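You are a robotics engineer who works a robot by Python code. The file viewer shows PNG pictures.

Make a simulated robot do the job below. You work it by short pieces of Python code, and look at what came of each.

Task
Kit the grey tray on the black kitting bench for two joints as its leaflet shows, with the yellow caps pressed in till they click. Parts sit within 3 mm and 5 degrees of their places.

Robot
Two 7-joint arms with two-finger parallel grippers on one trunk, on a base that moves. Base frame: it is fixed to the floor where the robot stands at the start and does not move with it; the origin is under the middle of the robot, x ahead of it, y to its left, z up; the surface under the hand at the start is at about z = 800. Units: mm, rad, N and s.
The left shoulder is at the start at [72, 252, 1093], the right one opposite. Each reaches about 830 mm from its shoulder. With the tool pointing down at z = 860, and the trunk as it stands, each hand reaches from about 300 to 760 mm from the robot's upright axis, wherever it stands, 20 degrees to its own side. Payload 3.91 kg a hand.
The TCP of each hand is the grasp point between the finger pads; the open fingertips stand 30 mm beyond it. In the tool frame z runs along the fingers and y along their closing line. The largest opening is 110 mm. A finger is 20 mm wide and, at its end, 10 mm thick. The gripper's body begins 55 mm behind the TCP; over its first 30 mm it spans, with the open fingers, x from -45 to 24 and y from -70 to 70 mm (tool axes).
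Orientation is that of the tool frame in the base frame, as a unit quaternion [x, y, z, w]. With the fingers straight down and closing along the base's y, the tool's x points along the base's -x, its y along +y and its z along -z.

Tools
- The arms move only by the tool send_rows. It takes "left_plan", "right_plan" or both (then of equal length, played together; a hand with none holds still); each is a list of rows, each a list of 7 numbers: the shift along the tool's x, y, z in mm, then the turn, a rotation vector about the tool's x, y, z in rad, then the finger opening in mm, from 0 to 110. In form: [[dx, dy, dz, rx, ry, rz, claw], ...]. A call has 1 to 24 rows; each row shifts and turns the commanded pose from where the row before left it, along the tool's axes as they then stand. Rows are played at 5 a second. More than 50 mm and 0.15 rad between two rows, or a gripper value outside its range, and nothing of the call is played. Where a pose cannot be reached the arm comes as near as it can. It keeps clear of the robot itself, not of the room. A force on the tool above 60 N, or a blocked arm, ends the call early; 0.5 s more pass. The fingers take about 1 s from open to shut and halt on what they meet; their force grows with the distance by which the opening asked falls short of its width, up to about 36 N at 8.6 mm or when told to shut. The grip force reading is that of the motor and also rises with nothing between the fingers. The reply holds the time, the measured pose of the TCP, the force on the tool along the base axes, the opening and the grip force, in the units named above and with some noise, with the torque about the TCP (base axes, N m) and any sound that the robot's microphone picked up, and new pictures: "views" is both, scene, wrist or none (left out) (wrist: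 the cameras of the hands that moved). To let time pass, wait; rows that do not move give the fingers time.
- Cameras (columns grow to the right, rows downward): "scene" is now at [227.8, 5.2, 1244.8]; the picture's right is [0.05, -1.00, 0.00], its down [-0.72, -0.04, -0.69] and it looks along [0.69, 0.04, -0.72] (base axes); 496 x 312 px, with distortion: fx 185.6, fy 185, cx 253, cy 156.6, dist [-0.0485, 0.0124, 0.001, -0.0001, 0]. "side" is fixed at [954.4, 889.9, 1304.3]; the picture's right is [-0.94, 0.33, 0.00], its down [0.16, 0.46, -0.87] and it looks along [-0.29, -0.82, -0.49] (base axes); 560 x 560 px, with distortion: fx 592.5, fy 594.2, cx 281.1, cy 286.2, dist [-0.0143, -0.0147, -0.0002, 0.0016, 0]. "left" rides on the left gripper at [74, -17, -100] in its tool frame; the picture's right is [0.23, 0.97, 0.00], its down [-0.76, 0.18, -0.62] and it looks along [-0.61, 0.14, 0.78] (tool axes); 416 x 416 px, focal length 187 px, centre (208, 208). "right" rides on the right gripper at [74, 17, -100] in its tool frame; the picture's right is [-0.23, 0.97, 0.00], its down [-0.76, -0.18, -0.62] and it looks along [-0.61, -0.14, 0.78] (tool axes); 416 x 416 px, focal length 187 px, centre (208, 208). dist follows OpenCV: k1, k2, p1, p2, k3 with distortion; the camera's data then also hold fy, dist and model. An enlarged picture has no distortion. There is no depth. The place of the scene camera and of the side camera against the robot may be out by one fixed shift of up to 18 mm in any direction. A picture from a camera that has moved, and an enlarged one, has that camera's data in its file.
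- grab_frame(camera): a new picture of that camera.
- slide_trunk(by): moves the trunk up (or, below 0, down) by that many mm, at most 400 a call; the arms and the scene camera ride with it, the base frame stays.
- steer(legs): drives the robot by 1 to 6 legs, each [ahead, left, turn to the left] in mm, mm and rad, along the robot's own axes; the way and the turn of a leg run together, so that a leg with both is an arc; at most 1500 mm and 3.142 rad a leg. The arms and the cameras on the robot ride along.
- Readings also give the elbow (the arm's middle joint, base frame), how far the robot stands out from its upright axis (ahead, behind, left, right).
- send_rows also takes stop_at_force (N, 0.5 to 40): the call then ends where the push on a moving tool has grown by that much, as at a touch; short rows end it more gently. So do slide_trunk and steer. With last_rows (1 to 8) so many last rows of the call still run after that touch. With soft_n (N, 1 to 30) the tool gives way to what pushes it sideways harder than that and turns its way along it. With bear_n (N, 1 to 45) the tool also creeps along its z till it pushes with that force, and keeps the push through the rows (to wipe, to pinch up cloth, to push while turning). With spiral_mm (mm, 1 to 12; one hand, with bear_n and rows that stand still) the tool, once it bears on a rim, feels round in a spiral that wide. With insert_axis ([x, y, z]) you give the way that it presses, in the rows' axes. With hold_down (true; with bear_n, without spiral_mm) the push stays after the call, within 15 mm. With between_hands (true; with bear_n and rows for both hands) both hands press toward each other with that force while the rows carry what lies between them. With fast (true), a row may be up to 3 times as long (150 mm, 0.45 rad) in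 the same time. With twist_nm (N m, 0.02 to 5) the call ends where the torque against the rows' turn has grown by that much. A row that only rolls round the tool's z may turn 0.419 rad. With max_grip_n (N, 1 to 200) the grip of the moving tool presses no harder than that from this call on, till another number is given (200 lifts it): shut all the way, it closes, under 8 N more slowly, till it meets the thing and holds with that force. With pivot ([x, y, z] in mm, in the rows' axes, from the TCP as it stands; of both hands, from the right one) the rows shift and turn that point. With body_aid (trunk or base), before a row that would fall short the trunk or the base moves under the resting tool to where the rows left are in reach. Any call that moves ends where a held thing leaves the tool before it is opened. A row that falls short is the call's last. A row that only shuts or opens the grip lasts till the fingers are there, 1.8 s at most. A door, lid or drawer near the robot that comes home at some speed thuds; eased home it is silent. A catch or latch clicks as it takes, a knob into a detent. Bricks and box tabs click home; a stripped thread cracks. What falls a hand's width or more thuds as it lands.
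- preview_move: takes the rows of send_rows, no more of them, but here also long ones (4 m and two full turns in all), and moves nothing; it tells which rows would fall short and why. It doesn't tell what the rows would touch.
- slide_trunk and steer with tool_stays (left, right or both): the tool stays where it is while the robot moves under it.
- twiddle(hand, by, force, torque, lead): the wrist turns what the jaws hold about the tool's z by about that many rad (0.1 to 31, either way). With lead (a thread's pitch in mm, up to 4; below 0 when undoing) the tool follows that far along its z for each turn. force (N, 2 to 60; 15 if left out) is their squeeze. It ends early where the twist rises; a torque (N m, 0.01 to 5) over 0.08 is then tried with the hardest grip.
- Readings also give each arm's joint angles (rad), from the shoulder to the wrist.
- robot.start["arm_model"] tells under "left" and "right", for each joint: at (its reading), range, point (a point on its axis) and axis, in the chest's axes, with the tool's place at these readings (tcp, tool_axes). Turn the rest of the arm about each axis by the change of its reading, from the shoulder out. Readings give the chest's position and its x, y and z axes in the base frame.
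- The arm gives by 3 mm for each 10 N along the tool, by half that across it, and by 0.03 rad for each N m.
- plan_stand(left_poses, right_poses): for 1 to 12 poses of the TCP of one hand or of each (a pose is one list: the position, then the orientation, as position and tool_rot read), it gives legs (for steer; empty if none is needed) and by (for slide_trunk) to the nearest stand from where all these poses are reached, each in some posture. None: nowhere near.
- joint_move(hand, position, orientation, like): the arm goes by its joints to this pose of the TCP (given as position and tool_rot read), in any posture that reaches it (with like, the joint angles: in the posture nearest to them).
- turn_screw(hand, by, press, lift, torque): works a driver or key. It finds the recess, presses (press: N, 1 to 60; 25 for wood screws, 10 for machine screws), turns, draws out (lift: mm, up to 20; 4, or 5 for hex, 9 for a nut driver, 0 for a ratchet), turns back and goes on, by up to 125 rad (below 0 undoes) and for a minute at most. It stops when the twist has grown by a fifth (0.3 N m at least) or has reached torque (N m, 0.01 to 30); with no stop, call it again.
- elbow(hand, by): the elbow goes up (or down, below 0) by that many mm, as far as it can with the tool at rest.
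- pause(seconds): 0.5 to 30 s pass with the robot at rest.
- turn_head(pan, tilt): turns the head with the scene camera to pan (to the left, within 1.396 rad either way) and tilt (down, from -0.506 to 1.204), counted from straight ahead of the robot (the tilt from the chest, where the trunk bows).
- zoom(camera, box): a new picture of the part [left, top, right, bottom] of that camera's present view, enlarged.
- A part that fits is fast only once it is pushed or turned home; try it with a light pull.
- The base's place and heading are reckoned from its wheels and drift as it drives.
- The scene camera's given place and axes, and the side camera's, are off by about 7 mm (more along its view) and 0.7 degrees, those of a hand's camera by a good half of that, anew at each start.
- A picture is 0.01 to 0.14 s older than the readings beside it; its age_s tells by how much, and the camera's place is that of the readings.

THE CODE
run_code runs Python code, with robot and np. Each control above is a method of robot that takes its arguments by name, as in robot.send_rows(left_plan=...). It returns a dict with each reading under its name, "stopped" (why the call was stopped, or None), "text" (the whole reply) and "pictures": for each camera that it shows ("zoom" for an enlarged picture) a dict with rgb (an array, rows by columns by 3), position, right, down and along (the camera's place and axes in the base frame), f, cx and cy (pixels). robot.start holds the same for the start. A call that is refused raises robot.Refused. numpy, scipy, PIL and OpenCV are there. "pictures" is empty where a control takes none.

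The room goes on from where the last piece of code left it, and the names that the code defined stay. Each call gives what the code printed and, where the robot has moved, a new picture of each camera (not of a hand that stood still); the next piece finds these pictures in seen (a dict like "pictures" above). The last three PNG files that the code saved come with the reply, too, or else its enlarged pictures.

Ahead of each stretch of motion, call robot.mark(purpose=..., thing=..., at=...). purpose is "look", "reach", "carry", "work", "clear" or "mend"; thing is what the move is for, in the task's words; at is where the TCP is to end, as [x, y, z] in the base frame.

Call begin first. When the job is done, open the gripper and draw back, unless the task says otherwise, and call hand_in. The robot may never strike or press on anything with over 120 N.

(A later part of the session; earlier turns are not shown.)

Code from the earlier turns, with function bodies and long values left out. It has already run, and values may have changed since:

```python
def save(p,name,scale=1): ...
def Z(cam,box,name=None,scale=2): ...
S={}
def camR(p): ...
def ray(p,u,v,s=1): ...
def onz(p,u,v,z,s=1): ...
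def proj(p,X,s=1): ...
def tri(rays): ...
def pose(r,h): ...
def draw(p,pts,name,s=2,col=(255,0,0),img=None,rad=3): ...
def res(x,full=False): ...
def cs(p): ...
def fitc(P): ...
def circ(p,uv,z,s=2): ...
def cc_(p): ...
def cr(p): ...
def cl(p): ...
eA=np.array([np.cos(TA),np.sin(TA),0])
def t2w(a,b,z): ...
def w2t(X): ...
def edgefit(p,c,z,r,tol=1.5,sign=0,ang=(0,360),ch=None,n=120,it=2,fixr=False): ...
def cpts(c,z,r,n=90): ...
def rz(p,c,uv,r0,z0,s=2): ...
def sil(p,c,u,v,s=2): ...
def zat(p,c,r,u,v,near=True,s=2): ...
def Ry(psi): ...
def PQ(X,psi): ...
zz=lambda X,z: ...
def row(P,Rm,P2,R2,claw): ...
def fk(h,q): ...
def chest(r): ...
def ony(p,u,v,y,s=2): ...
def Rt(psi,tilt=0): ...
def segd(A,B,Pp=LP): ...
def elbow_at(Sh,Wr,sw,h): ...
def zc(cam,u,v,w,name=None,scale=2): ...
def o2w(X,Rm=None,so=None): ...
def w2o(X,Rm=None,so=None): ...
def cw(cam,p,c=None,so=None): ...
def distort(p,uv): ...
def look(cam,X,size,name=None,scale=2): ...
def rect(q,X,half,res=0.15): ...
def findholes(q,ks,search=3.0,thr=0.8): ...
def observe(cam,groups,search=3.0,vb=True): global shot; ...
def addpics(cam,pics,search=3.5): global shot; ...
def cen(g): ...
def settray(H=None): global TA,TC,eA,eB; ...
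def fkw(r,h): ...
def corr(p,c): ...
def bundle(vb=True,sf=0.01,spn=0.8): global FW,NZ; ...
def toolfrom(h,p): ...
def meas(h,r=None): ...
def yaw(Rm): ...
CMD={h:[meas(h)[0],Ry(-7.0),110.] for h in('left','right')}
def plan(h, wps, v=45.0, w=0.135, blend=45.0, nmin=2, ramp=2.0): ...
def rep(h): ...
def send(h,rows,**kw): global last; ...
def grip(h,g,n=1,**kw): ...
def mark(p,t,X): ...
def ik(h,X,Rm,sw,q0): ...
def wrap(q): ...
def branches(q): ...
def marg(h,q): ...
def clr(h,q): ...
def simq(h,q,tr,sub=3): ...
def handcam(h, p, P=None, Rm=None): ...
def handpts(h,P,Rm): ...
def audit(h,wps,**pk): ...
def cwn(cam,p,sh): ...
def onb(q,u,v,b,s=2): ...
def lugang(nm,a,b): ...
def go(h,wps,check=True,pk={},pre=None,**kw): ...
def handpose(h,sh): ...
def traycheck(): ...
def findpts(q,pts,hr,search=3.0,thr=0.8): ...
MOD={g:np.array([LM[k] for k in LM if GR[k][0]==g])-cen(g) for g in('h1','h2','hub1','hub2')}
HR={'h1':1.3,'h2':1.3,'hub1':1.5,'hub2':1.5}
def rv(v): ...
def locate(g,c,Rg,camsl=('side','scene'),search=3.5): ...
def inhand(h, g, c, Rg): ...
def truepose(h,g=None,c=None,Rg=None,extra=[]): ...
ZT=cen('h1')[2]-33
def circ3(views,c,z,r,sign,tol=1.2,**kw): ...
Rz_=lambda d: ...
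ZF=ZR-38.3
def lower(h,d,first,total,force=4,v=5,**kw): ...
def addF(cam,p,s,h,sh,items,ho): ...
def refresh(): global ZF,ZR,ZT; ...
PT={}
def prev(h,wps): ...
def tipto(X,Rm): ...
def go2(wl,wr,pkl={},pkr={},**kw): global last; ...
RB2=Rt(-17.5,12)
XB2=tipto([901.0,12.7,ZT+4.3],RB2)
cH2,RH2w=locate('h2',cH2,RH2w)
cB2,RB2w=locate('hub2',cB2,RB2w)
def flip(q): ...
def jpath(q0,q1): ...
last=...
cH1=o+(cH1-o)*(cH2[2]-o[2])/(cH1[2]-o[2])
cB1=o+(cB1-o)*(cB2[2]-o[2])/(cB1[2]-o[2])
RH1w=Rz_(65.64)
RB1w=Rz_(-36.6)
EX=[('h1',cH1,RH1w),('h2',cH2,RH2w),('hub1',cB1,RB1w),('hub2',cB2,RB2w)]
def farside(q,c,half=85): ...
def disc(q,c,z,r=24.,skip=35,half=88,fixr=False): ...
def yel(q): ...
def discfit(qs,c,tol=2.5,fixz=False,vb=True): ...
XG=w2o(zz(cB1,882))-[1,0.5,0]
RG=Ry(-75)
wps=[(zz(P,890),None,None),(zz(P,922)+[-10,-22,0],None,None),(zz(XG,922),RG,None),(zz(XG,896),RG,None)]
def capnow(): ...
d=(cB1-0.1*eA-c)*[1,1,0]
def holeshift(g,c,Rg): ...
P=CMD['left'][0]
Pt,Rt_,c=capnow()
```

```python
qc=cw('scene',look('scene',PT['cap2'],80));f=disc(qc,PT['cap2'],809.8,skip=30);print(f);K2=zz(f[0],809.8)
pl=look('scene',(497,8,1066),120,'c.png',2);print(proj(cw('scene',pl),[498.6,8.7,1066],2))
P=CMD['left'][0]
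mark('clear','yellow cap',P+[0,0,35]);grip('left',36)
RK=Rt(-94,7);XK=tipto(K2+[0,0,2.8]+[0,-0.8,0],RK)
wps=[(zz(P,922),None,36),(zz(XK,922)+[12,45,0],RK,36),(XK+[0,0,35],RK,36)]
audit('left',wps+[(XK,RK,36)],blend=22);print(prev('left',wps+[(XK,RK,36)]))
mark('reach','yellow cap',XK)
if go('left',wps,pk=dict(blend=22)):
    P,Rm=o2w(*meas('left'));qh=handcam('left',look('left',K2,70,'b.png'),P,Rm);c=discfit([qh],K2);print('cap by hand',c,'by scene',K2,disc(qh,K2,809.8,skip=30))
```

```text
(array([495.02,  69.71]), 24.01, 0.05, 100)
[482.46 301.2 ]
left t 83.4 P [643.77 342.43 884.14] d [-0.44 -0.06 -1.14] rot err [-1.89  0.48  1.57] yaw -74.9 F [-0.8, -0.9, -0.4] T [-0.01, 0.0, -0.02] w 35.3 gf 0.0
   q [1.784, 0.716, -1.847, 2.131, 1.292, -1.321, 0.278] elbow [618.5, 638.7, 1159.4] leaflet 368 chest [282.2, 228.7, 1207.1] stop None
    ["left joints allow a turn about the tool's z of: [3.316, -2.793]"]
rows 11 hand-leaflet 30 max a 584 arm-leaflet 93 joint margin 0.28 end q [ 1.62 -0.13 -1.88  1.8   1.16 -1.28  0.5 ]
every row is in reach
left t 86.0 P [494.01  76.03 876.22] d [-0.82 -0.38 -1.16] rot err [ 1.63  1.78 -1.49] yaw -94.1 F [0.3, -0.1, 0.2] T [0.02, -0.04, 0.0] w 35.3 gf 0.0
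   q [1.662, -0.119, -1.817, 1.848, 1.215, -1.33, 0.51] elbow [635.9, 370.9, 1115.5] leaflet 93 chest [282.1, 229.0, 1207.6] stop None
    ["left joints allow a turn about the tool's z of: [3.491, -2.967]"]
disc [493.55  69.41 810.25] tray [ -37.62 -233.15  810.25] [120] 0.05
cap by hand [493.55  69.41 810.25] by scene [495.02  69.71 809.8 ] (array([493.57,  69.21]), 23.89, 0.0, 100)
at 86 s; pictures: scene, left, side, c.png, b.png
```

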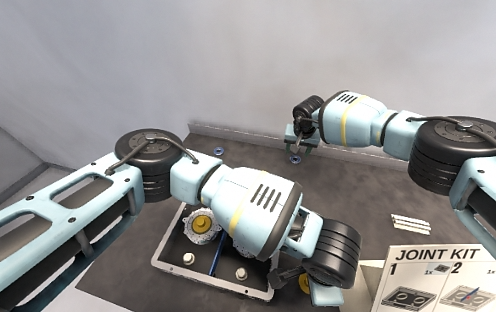

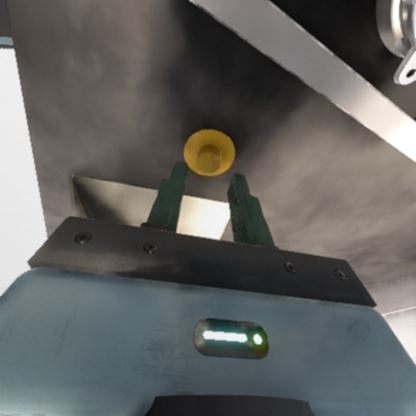

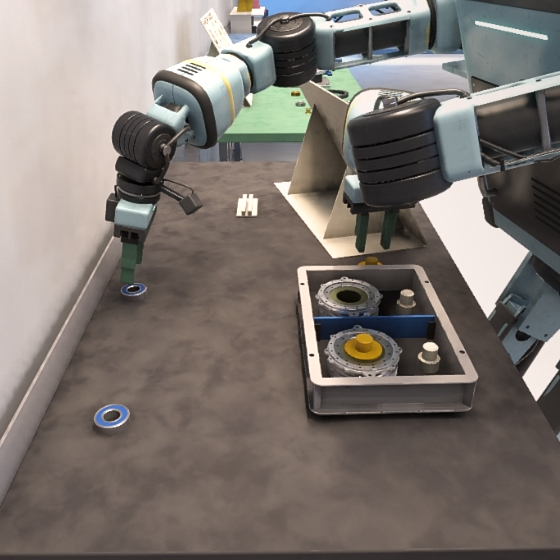

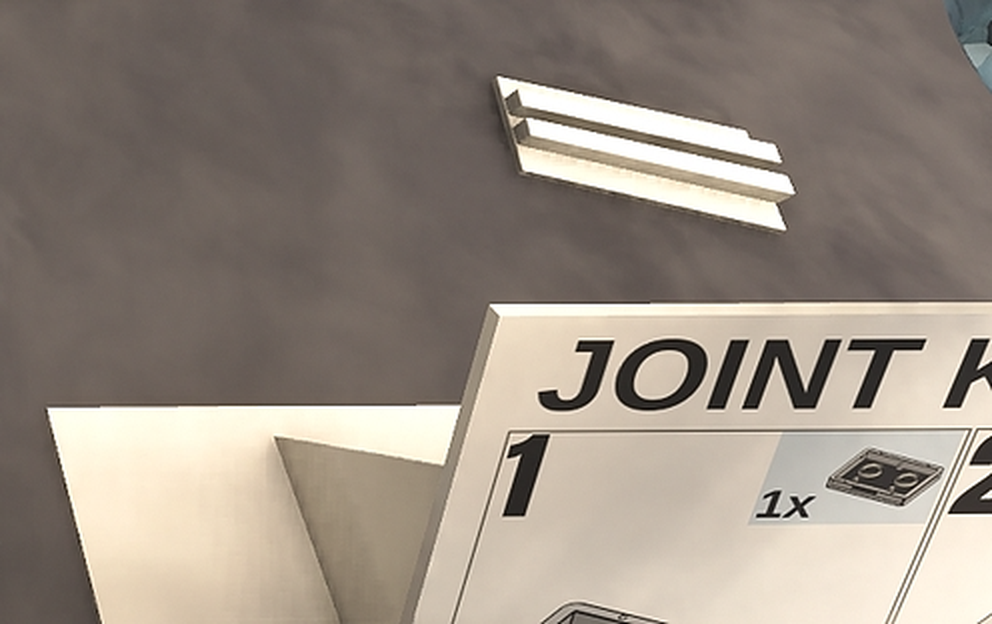

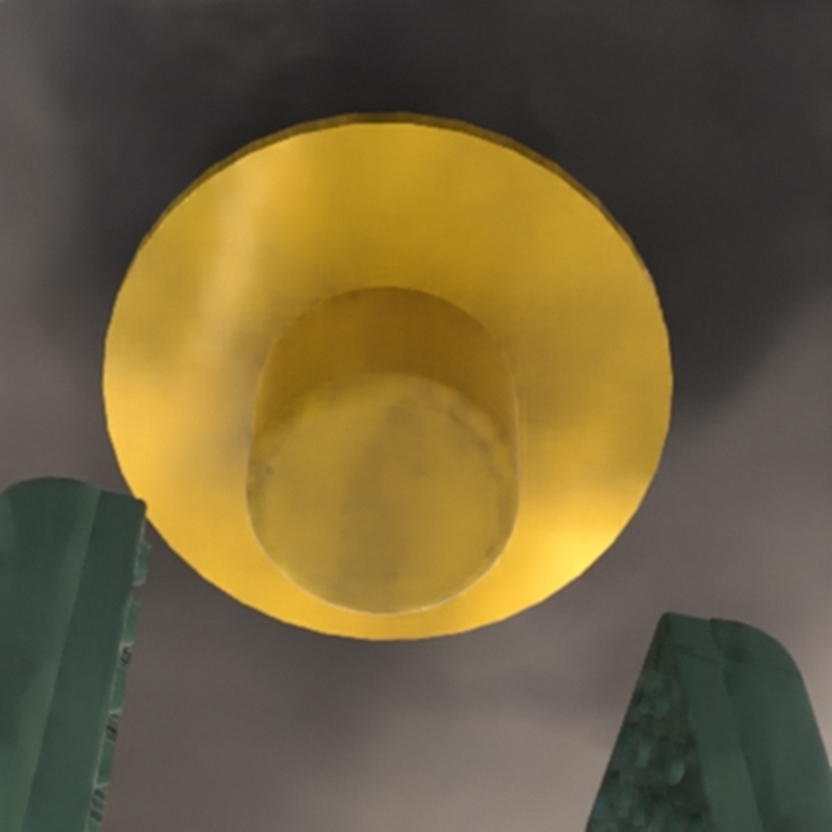

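```python
X=CMD['left'][0]+(np.array([493.6,69.1-0.8,809.3+2.9])-(P+30*Rm[:,2]))
mark('reach','yellow cap',X)
if go('left',[(X,None,None)],pk=dict(v=18)):
    P,Rm=o2w(*meas('left'));qh=handcam('left',look('left',K2,70),P,Rm);c=discfit([qh],[493.6,69.1,809.3]);ck=Rm.T@(c-P);print('in tool',ck)
    if np.abs(ck[:2]).max()<2.5 and 31.3<ck[2]<34.5:
        grip('left',0,2)
        ck[1]=0;RG=Rt(-85,7);XG=w2o(zz(cB2,851.4)-RG@ck)-[0.3,0,0];P=CMD['left'][0]
        wps=[(zz(P,895)+[0,4,0],None,None),(zz(P,924)+[8,22,0],None,None),(zz(XG,924),RG,None),(zz(XG,897),RG,None)]
        audit('left',wps,blend=20,v=35)
        mark('carry','yellow cap',XG)
        if 18<last['left_grip_width']<23 and go('left',wps,pk=dict(blend=20,v=35)):
            Pt,Rt_,c=capnow();print('hub',w2t(cB2))
```

```text
left t 87.1 P [495.05  76.6  841.5 ] d [ 0.76  0.47 -1.64] rot err [-0.54  0.42 -1.15] yaw -94.1 F [0.1, -0.2, 0.1] T [-0.01, 0.01, 0.02] w 35.3 gf 0.0
   q [1.606, -0.122, -1.874, 1.796, 1.155, -1.285, 0.492] elbow [628.8, 367.9, 1093.0] leaflet 94 chest [282.1, 229.1, 1207.6] stop None
    ["left joints allow a turn about the tool's z of: [3.491, -3.142]"]
disc [494.69  69.63 809.07] tray [ -36.6  -232.6   809.07] [84] 0.08
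in tool [ 0.82 -0.57 32.57]
left t 88.1 P [494.81  76.57 841.56] d [ 0.52  0.44 -1.58] rot err [-1.    0.38 -2.16] yaw -94.1 F [0.4, 0.2, -0.2] T [0.04, 0.0, -0.01] w 20.4 gf 36.2
   q [1.606, -0.122, -1.874, 1.798, 1.154, -1.285, 0.492] elbow [628.8, 367.9, 1093.0] leaflet 94 chest [282.1, 229.0, 1207.6] stop None
    ["left joints allow a turn about the tool's z of: [3.491, -3.142]"]
rows 10 hand-leaflet 31 max a 582 arm-leaflet 95 joint margin 0.28 end q [ 1.74  0.39 -1.77  2.07  1.25 -1.3   0.37]
left t 90.4 P [601.39 213.71 896.23] d [-1.4  -0.28 -0.77] rot err [ 5.04 -1.1   1.19] yaw -84.9 F [-0.2, 0.0, 0.7] T [-0.02, -0.01, -0.02] w 20.4 gf 36.5
   q [1.744, 0.382, -1.78, 2.072, 1.255, -1.302, 0.377] elbow [655.6, 534.9, 1141.6] leaflet 252 chest [281.4, 228.7, 1207.3] stop None
    ["left joints allow a turn about the tool's z of: [3.491, -2.967]"]
hand (tray frame) [ 24.8  -65.55 898.66] vs reading [1.4  0.83 2.43] [-0.09 -0.56  0.07] yaw -84.96 views [1, 12, 6] None rms 0.33
disc [603.53 207.45 867.18] tray [ 25.96 -68.51 867.18] [78] 0.14
in tool [ 0.53 -0.13 31.64]
disc [603.68 207.31 867.  ] tray [ 26.14 -68.6  867.  ] [77, 45] 0.16
hub [ 26.46 -68.9  849.13]
at 90 s; pictures: scene, left, side, b.png, a.png
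```

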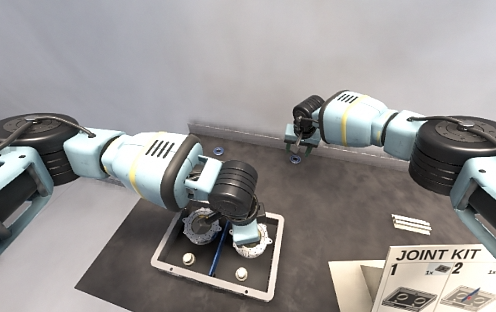

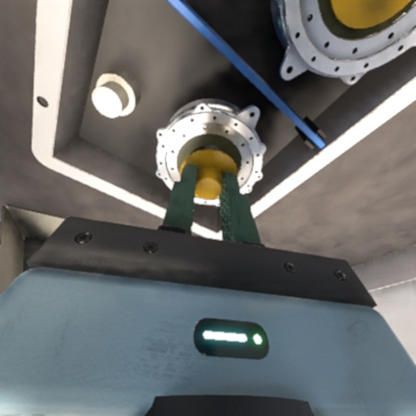

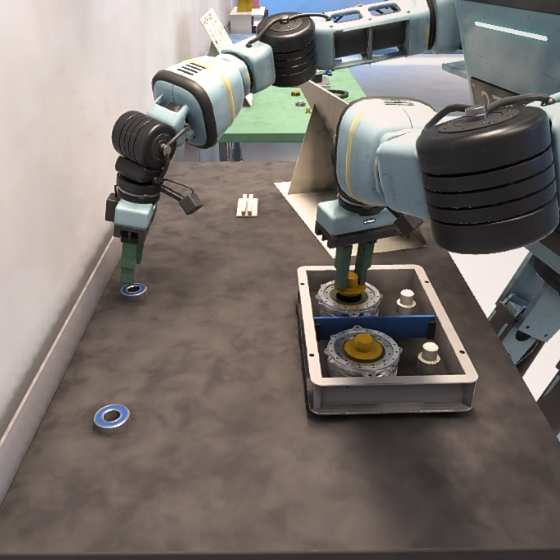

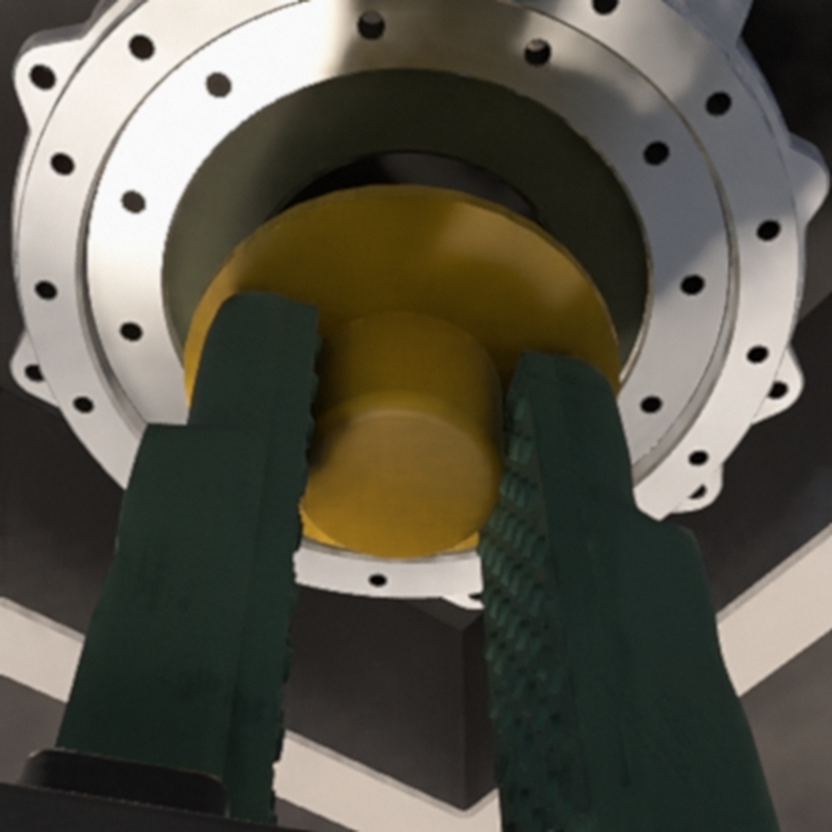

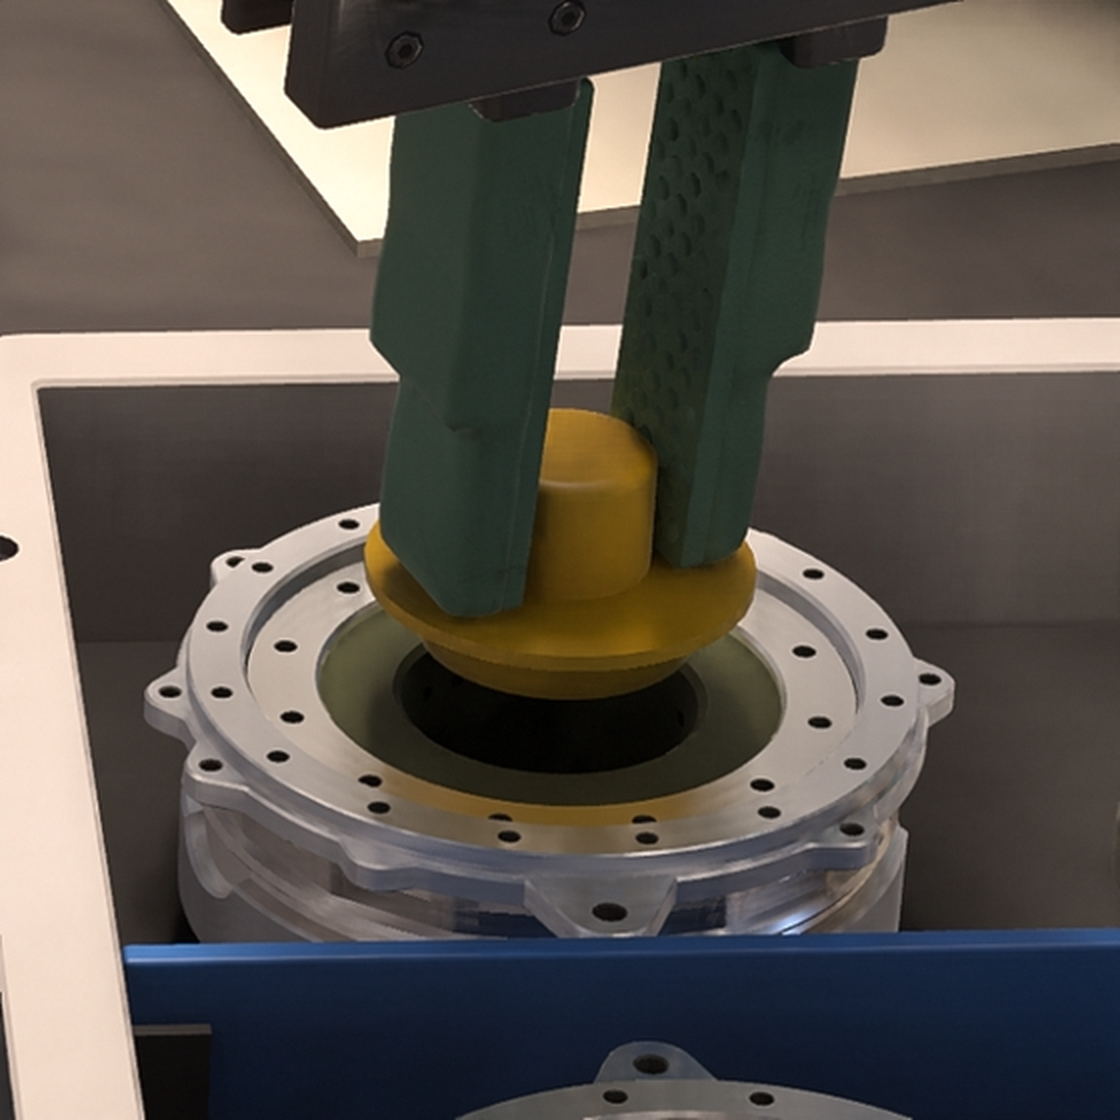

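```python
d=(cB2-0.1*eA-c)*[1,1,0]
holeshift('hub2',cB2,RB2w)
mark('work','yellow cap',CMD['left'][0]+d-[0,0,16])
lower('left',d,5,29,force=28,v=2.5)
Pt,Rt_,c=capnow();traycheck();holeshift('hub2',cB2,RB2w)
```

```text
hub2 rise [ 0.03  0.02  0.    0.06  0.01 -0.01 -0.01]
left t 93.2 P [602.38 213.56 882.56] d [-0.52 -0.08  0.  ] rot err [ 1.72  0.88 -1.3 ] yaw -85.1 F [-1.6, 0.3, 0.4] T [-0.03, 0.07, -0.02] w 20.4 gf 36.2
   q [1.717, 0.382, -1.791, 2.053, 1.229, -1.288, 0.365] elbow [653.4, 533.1, 1133.8] leaflet 252 chest [280.9, 228.8, 1207.2] stop stopped in row 11 (left hand): the force on the tool changed by as much as was asked; the commanded pose now lies on the row's line, as far along as the tool got
    ["left joints allow a turn about the tool's z of: [3.491, -3.142]", 'heard: snap', "stopped in row 11 (left hand): the force on the tool changed by as much as was asked; the commanded pose now lies on the row's line, as far along as the tool got"]
   sank 14.435844309404388
hand (tray frame) [ 25.13 -65.45 883.51] vs reading [0.74 0.97 0.94] [ 0.06 -0.31  1.8 ] yaw -85.0 views [1, 12, 9] None rms 0.28
disc [603.69 207.83 852.93] tray [ 25.99 -68.1  852.93] [78] 0.09
in tool [ 0.91 -0.2  30.69]
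disc [603.95 207.2  851.64] tray [ 26.44 -68.62 851.64] [77, 36] 0.12
hFL [ 0.1  -0.08]; hFR [ 0.14 -0.15]; hNL [ 0.11 -0.07]; hNR [ 0.09 -0.14]; 
hub2 rise [0.14 0.13 0.11 0.15 0.11 0.1  0.09]
at 93 s; pictures: scene, left, side, b.png, a.png
```

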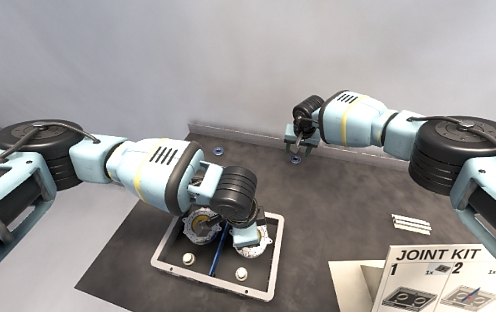

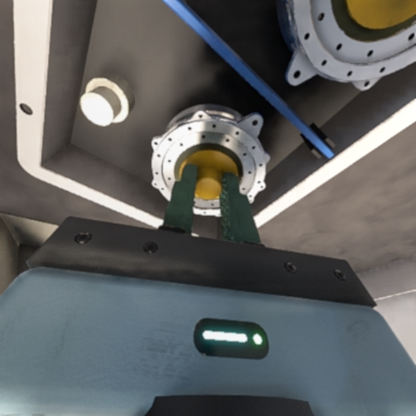

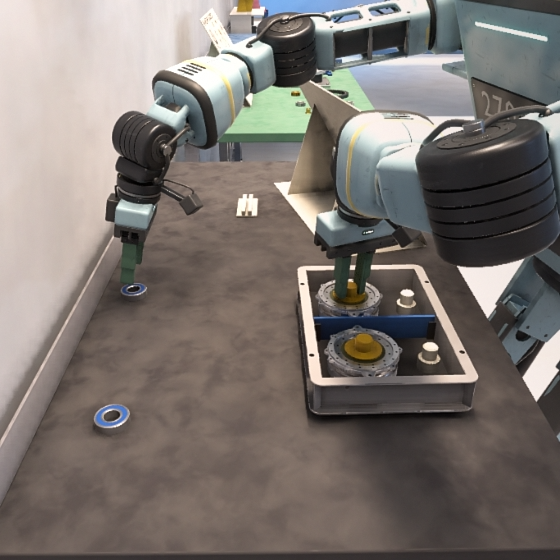

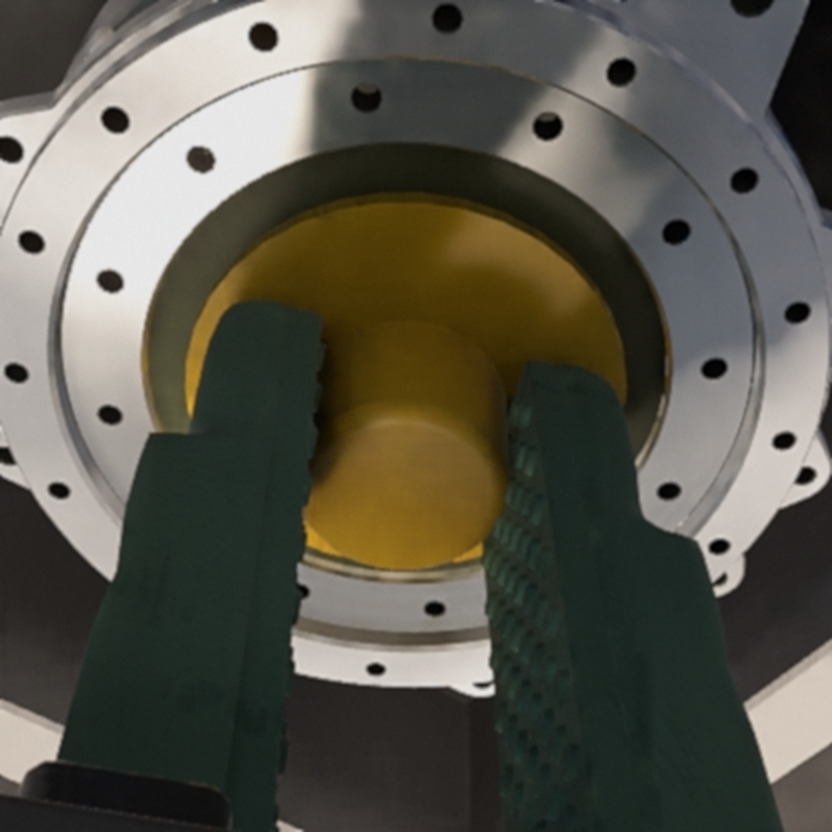

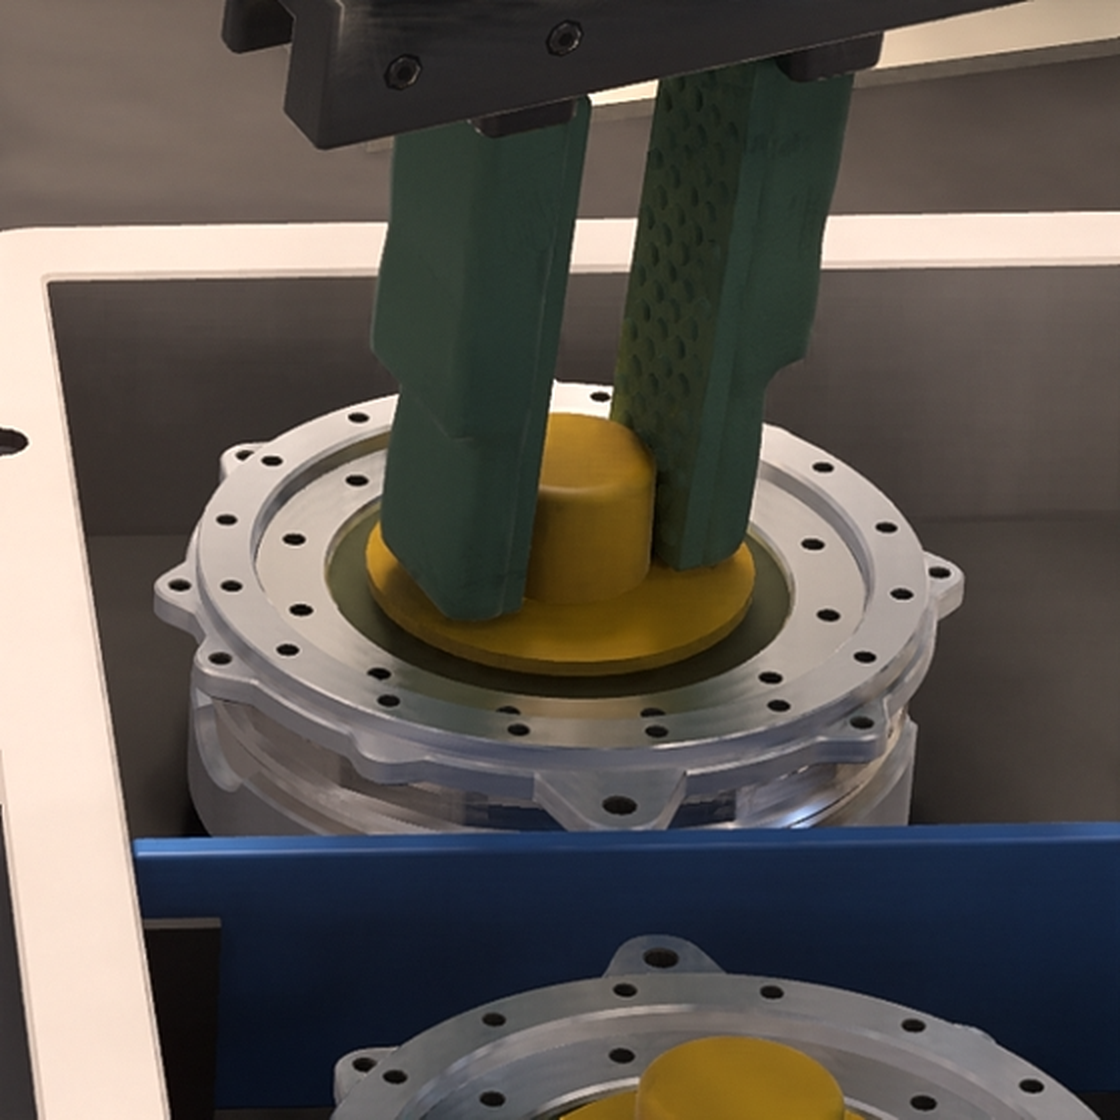

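```python
P=CMD['left'][0];mark('work','yellow cap',P+[0,0,2.4])
go('left',[(P+[0,0,2.4],None,None)])
holeshift('hub2',cB2,RB2w);Pt,Rt_,c=capnow()
BL=(-1,0,1)
for k,ps in(('b1',S['b1']),('b2',S['h2'])):
    PT[k],e,rs=circ3([cw('side',ps),cw('scene',look('scene',PT[k],60))],PT[k],ZT+12,18.2,-1,1.5,ch=BL);print(k,PT[k],e,rs)
P=CMD['left'][0]
for tl in(12,15,18):
    Rm=Rt(-17.5,tl);Xb=tipto(zz(PT['b1'],ZT+5),Rm);w0=[(P+[0,0,40],None,None),(Xb+[0,0,90],Rm,55),(Xb,Rm,55)]
    audit('left',w0);print(tl,'b1',prev('left',w0)[:200])
    w0+=[(Xb+[0,0,90],Rm,42)]
    for b in(69,-69):
        Xp=tipto(t2w(-61,b,ZF+20),Rm);print('  peg',b,prev('left',w0+[(Xp+[0,0,55],Rm,42),(Xp,Rm,42)])[:200])
    R2=Rt(-197.5,tl);Xp=tipto(t2w(-61,69,ZF+20),R2);print('  peg rev',prev('left',w0+[((Xp+Xb)/2+[0,0,70],Rt(-107,tl),42),(Xp+[0,0,55],R2,42),(Xp,R2,42)])[:200])
```

```text
left t 93.8 P [602.24 213.86 885.4 ] d [-0.66  0.22  0.44] rot err [ 2.36  0.13 -0.83] yaw -85.0 F [-0.4, -0.2, -1.3] T [-0.01, -0.03, 0.04] w 20.4 gf 36.0
   q [1.719, 0.382, -1.789, 2.056, 1.23, -1.292, 0.368] elbow [654.3, 532.7, 1132.4] leaflet 252 chest [281.4, 228.7, 1207.3] stop None
    ["left joints allow a turn about the tool's z of: [3.491, -3.142]"]
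hub2 rise [0.84 0.85 0.83 0.83 0.73 0.72 0.68 0.68]
hand (tray frame) [ 25.09 -65.41 884.16] vs reading [ 0.86  0.72 -1.24] [0.44 0.3  2.08] yaw -84.96 views [1, 12, 9] None rms 0.66
disc [603.69 207.88 853.54] tray [ 25.99 -68.05 853.54] [77] 0.09
in tool [ 0.88 -0.18 30.74]
disc [603.96 207.04 851.76] tray [ 26.49 -68.77 851.76] [70, 40] 0.14
b1 [964.86 314.3  811.81] [0.1, 0.1] [(18.22, 0.0, 120), (18.21, 0.05, 120)]
b2 [901.62  12.95 811.64] [0.2, 0.2] [(18.2, 0.05, 120), (18.14, 0.05, 120)]
rows 14 hand-leaflet 180 max a 840 arm-leaflet 264 joint margin 0.45 end q [ 1.63  0.14 -1.6   0.53  1.43 -1.09  0.24]
12 b1 every row is in reach
  peg 69 left hand would fall short: row 5, 6 (row 5: joint 4 at its end (1 is at the shoulder); short by 32.0 mm and 0.0 rad; another posture of the arm reaches the last pose; with body_aid the robot looks fo
  peg -69 every row is in reach
  peg rev every row is in reach
rows 14 hand-leaflet 180 max a 835 arm-leaflet 264 joint margin 0.45 end q [ 1.62  0.21 -1.61  0.68  1.38 -1.04  0.34]
15 b1 every row is in reach
  peg 69 left hand would fall short: row 5, 6 (row 5: joint 4 at its end (1 is at the shoulder); short by 42.0 mm and 0.0 rad; the last pose is in reach with the trunk moved by 50.0 mm; with body_aid the robot
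  peg -69 every row is in reach
  peg rev every row is in reach
rows 14 hand-leaflet 180 max a 830 arm-leaflet 264 joint margin 0.44 end q [ 1.61  0.27 -1.61  0.79  1.32 -1.    0.42]
18 b1 every row is in reach
  peg 69 left hand would fall short: row 5, 6 (row 5: joint 4 at its end (1 is at the shoulder); short by 53.0 mm and 0.0 rad; the last pose is in reach with the trunk moved by 50.0 mm; with body_aid the robot
  peg -69 every row is in reach
  peg rev every row is in reach
at 94 s; pictures: scene, side, b.png, a.png
```

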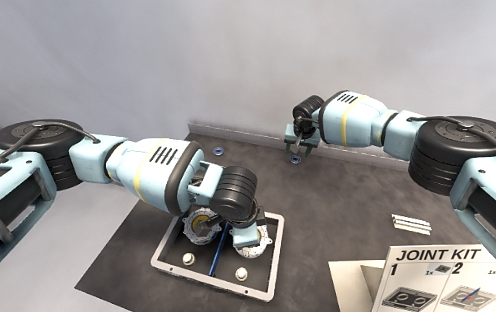

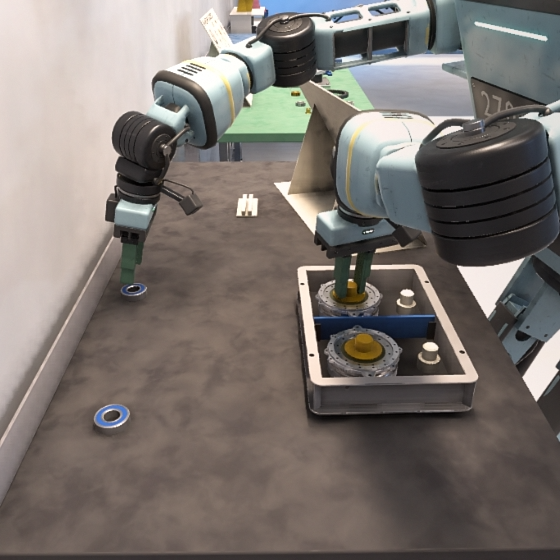

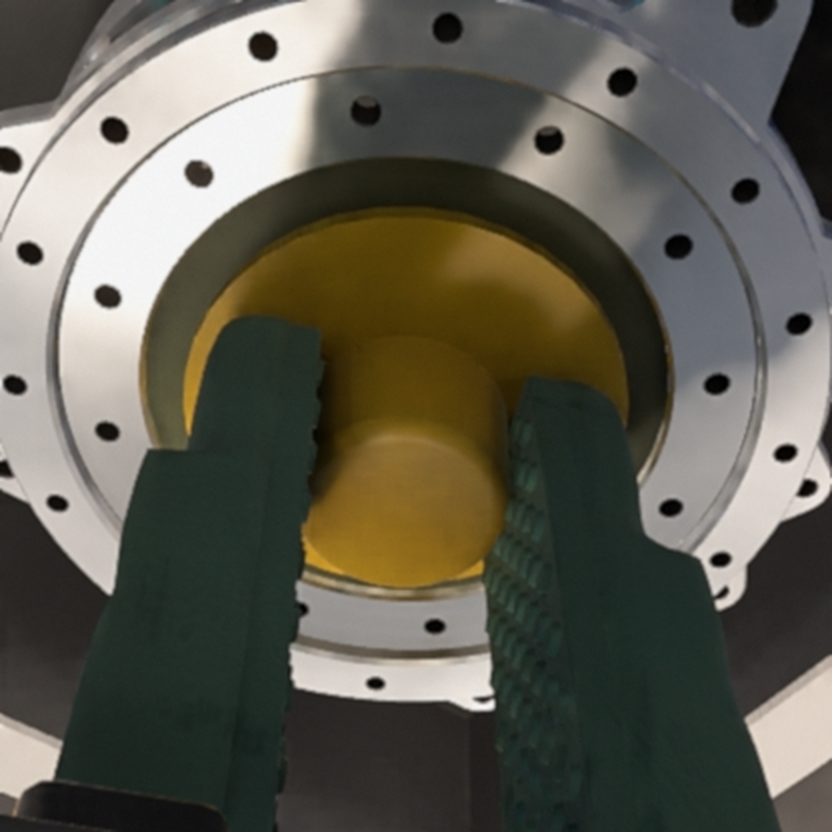

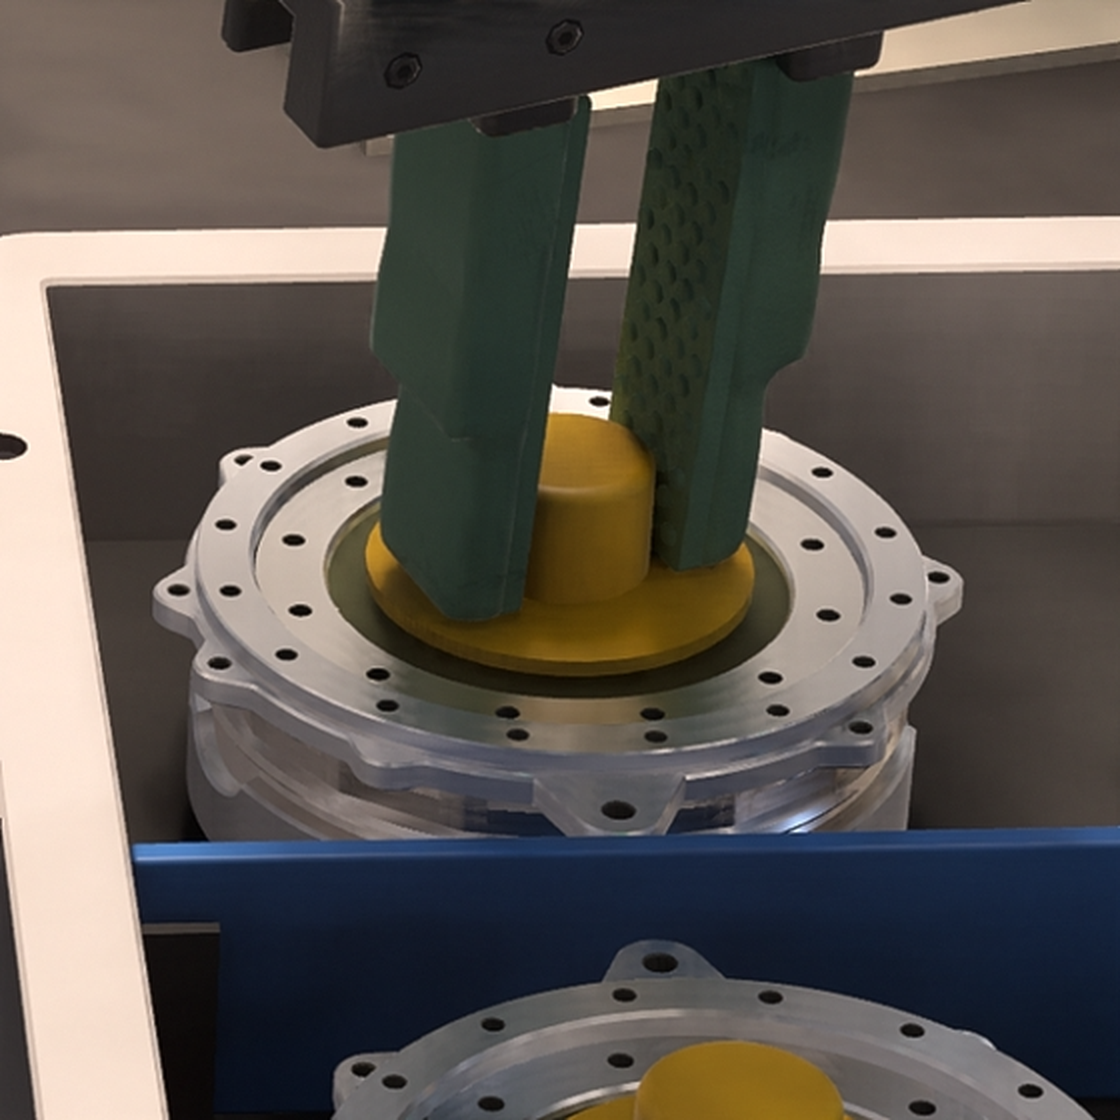

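```python
Xp=tipto(t2w(-61,69,ZF+20),RB2);w=[(XB2,RB2,55),(XB2+[0,0,90],RB2,42),(Xp+[0,0,55],RB2,42),(Xp,RB2,42)];print(prev('right',w));audit('right',w)
Xp=tipto(t2w(-61,-69,ZF+20),RB2);w=[(XB2,RB2,55),(XB2+[0,0,90],RB2,42),(Xp+[0,0,55],RB2,42),(Xp,RB2,42)];audit('right',w)
P,Rm,g=CMD['left']
mark('clear','yellow cap',P+[0,0,40])
send('left',[row(P,Rm,P-[0,0,2.2],Rm,g),[0,0,0,0,0,0,36]]);CMD['left']=[P-[0,0,2.2],Rm,36];rep('left');holeshift('hub2',cB2,RB2w)
RB1=Rt(-30,15);XB1=tipto(zz(PT['b1'],ZT+5.0),RB1)
wps=[(zz(P,925),None,40),(zz(XB1,925)+[-50,-10,0],RB1,58),(XB1+[0,0,35],RB1,58)]
audit('left',wps+[(XB1,RB1,58)],blend=22);print(prev('left',wps+[(XB1,RB1,58)]))
mark('reach','bearing',XB1)
go('left',wps,pk=dict(blend=22))
```

```text
right hand would fall short: row 3, 4 (row 3: the arm would meet the other arm; short by 267.0 mm and 0.0 rad; no clear posture reaches the last pose from here; it does with the base 71.0 mm ahead and 71.0 to the left; it does with the tool turned by [0.122, -0.227, 0.035] rad about the base axes; with body_aid the robot looks for a place from which the rows are in reach)
rows 17 hand-leaflet 215 max a 876 arm-leaflet 93 joint margin -0.01 end q [ 1.82 -0.42 -1.96  1.56 -1.83  1.35 -0.9 ]
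rows 16 hand-leaflet 137 max a 876 arm-leaflet 93 joint margin 0.32 end q [ 1.83 -0.08 -2.01  2.09 -2.01  1.4  -0.69]
left t 94.5 P [602.6  213.82 883.12] d [-0.3   0.18  0.35] rot err [2.38 0.42 0.56] yaw -85.0 F [-0.2, 0.4, 0.7] T [-0.02, 0.01, -0.03] w 35.7 gf 0.1
   q [1.716, 0.382, -1.791, 2.054, 1.227, -1.29, 0.367] elbow [650.8, 533.4, 1132.6] leaflet 252 chest [281.4, 228.7, 1207.4] stop None
    ["left joints allow a turn about the tool's z of: [3.491, -3.142]"]
hub2 rise [0.13 0.11 0.08 0.16 0.07 0.06]
rows 13 hand-leaflet 179 max a 847 arm-leaflet 260 joint margin 0.43 end q [ 1.62  0.22 -1.58  0.65  1.44 -1.03  0.05]
every row is in reach
left t 97.3 P [957.44 323.49 867.74] d [-0.11  1.2  -0.85] rot err [-1.82  5.93  0.64] yaw -30.0 F [0.5, 1.3, 0.1] T [-0.02, 0.01, 0.03] w 58.0 gf 0.1
   q [1.665, 0.274, -1.567, 0.759, 1.429, -1.098, 0.105] elbow [652.5, 498.2, 1116.3] leaflet 490 chest [281.4, 228.7, 1207.1] stop None
    ["left joints allow a turn about the tool's z of: [2.967, -2.793]"]
at 97 s; pictures: scene, left, side, 859_zoom.png
```

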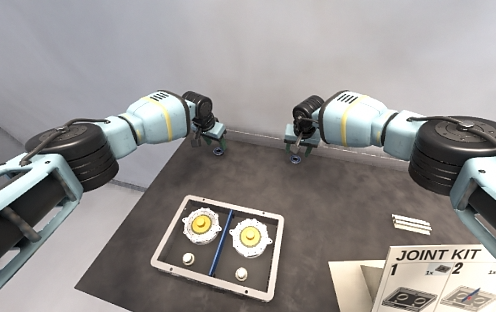

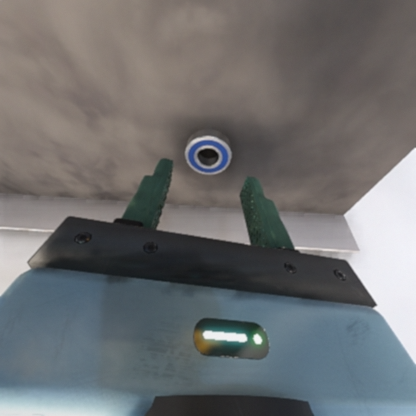

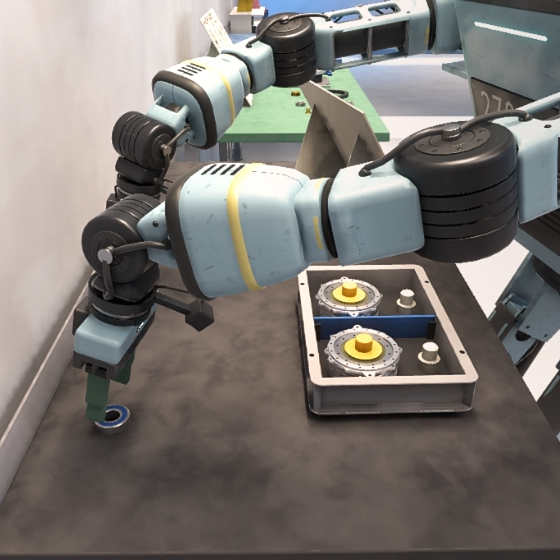

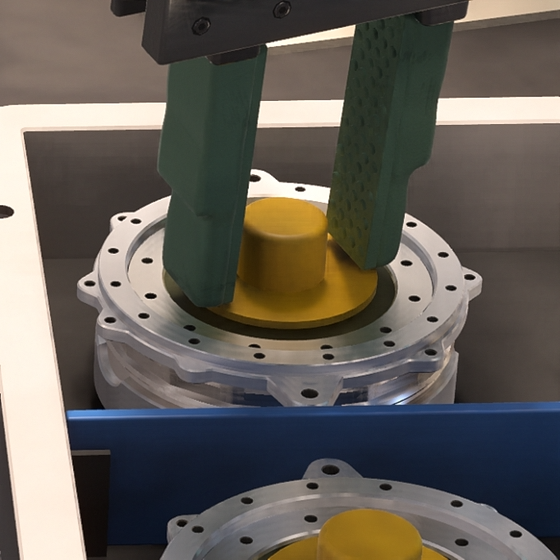

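```python
cH1,RH1w=locate('h1',cH1,RH1w);cH2,RH2w=locate('h2',cH2,RH2w);cB1,RB1w=locate('hub1',cB1,RB1w);cB2,RB2w=locate('hub2',cB2,RB2w)
EX=[('h1',cH1,RH1w),('h2',cH2,RH2w),('hub1',cB1,RB1w),('hub2',cB2,RB2w)]
def ringfit(q,c,r=18.2,sign=-1,ch=BL,tol=2.2,**kw):
    c=np.array(c,float)
    for _ in range(2):
        f=edgefit(q,c,c[2],r,tol,sign,ch=ch,**kw);c=q['position']+(zz(f[0],c[2])-q['position'])*r/f[1];tol=1
    return c,f[2:]
TG={}
for h,k,nm in(('left','b1','a.png'),('right','b2','b.png')):
    P,Rm=o2w(*meas(h));q=handcam(h,look(h,PT[k],70,nm),P,Rm);c,e=ringfit(q,PT[k]);print(h,c,e,'fixed cams',PT[k],'tip',P+30*Rm[:,2])
    TG[h]=CMD[h][0]+(c+[0,0,-12+(5.0 if h=='left' else 4.5)]+0.8*Rm[:,2]*[1,1,0]/np.linalg.norm(Rm[:2,2])-(P+30*Rm[:,2]));print(TG[h]-CMD[h][0])
```

```text
h1 at [645.25 338.73 852.2 ] tray [ 26.45  69.24 852.2 ] rot [65.74 -0.02  0.02] n [16, 16] rms 0.13
h2 at [603.95 206.92 852.14] tray [ 26.52 -68.89 852.14] rot [-94.18  -0.04  -0.01] n [16, 16] rms 0.1
hub1 at [645.29 338.57 849.21] tray [ 26.53  69.1  849.21] rot [-36.39  -0.03   0.05] n [11, 12] rms 0.11
hub2 at [604.   206.84 849.18] tray [ 26.59 -68.95 849.18] rot [ 1.34 -0.09  0.05] n [9, 12] rms 0.1
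left [965.09 312.97 809.98] (0.0, 120) fixed cams [964.86 314.3  811.81] tip [964.58 315.45 838.73]
[  1.2   -2.9  -35.75]
right [901.17  12.51 811.07] (0.03, 120) fixed cams [901.62  12.95 811.64] tip [901.43  12.62 842.62]
[  0.5   -0.34 -39.05]
at 97 s; pictures: a.png, b.png
```

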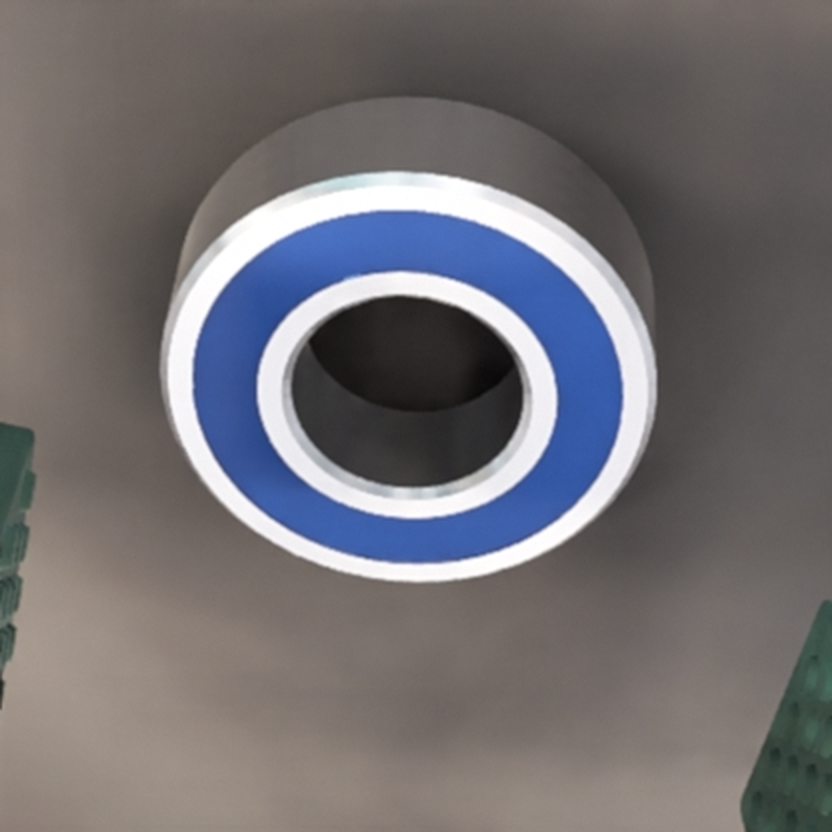

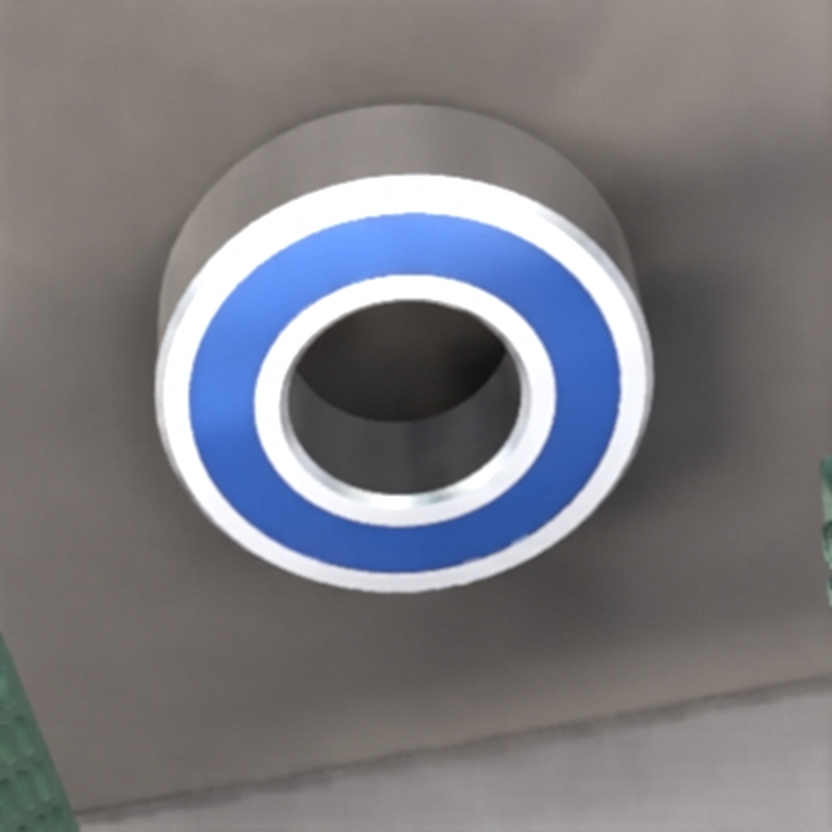

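```python
mark('reach','bearing',TG['right'])
if go2([(TG['left']+[0,0.3,0.4],None,54)],[(TG['right']+[0,0,0.3],None,54)],pkl=dict(v=16),pkr=dict(v=16)):
    IH={};ok=True
    for h,k in(('left','b1'),('right','b2')):
        P,Rm=o2w(*meas(h));q=handcam(h,look(h,PT[k],70),P,Rm);c,e=ringfit(q,PT[k]);IH[h]=Rm.T@(c-P);print(h,IH[h],e);ok&=bool(abs(IH[h][1])<2.5 and abs(IH[h][0])<4 and 21<IH[h][2]<25)
    if ok:
        last=robot.send_rows(left_plan=[[0,0,0,0,0,0,20]]*2,right_plan=[[0,0,0,0,0,0,20]]*2)
        for h,k,nm in(('left','b1','a.png'),('right','b2','b.png')):
            CMD[h][2]=20;rep(h);P,Rm=o2w(*meas(h));q=handcam(h,look(h,PT[k],70,nm),P,Rm);c,e=ringfit(q,P+Rm@(IH[h]*[1,0,1]));IH[h]=Rm.T@(c-P);print(h,IH[h],e)
```

```text
left t 98.8 P [959.11 319.29 833.28] d [ 0.35 -0.4   0.05] rot err [-2.71  3.12 -1.15] yaw -30.1 F [0.3, 0.5, 0.3] T [0.0, 0.02, 0.0] w 54.6 gf 0.0
   q [1.607, 0.202, -1.552, 0.618, 1.424, -1.044, 0.033] elbow [649.8, 475.0, 1100.9] leaflet 476 chest [281.5, 228.7, 1207.2] stop None
    ["left joints allow a turn about the tool's z of: [2.967, -2.967]", "right joints allow a turn about the tool's z of: [5.236, -0.698]"]
right t 98.8 P [895.08  18.61 832.36] d [-0.23  0.25 -1.83] rot err [ 4.09 -1.49  1.3 ] yaw -17.4 F [0.5, 0.4, -0.9] T [-0.05, -0.01, 0.02] w 53.5 gf 0.0
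   q [1.716, 0.141, -1.878, 0.754, -1.628, 1.058, -2.265] elbow [589.7, -81.2, 1126.0] leaflet 81 chest [281.5, 228.7, 1207.2] stop None
    ["left joints allow a turn about the tool's z of: [2.967, -2.967]", "right joints allow a turn about the tool's z of: [5.236, -0.698]"]
left [-0.22  0.93 22.86] (0.03, 120)
right [-1.61  0.02 22.75] (0.03, 120)
left t 99.6 P [959.06 319.35 833.37] d [ 0.31 -0.35  0.14] rot err [-1.95  1.98 -0.74] yaw -30.0 F [0.6, 0.4, 0.5] T [0.0, 0.0, -0.01] w 40.9 gf 35.9
   q [1.607, 0.202, -1.552, 0.618, 1.424, -1.044, 0.033] elbow [649.8, 475.0, 1100.9] leaflet 476 chest [281.4, 228.7, 1207.2] stop None
    ["left joints allow a turn about the tool's z of: [2.967, -2.967]", "right joints allow a turn about the tool's z of: [5.236, -0.698]"]
left [-0.33  0.07 23.13] (0.03, 120)
right t 99.6 P [895.12  18.48 832.43] d [-0.19  0.12 -1.77] rot err [ 3.4  -2.02  1.17] yaw -17.4 F [-0.2, 0.0, -0.4] T [0.05, 0.0, 0.02] w 40.8 gf 36.3
   q [1.716, 0.141, -1.878, 0.754, -1.63, 1.058, -2.264] elbow [589.7, -81.2, 1126.0] leaflet 81 chest [281.4, 228.7, 1207.2] stop None
    ["left joints allow a turn about the tool's z of: [2.967, -2.967]", "right joints allow a turn about the tool's z of: [5.236, -0.698]"]
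right [-1.59 -0.24 22.68] (0.03, 120)
at 100 s; pictures: scene, right, left, side, a.png, b.png
```

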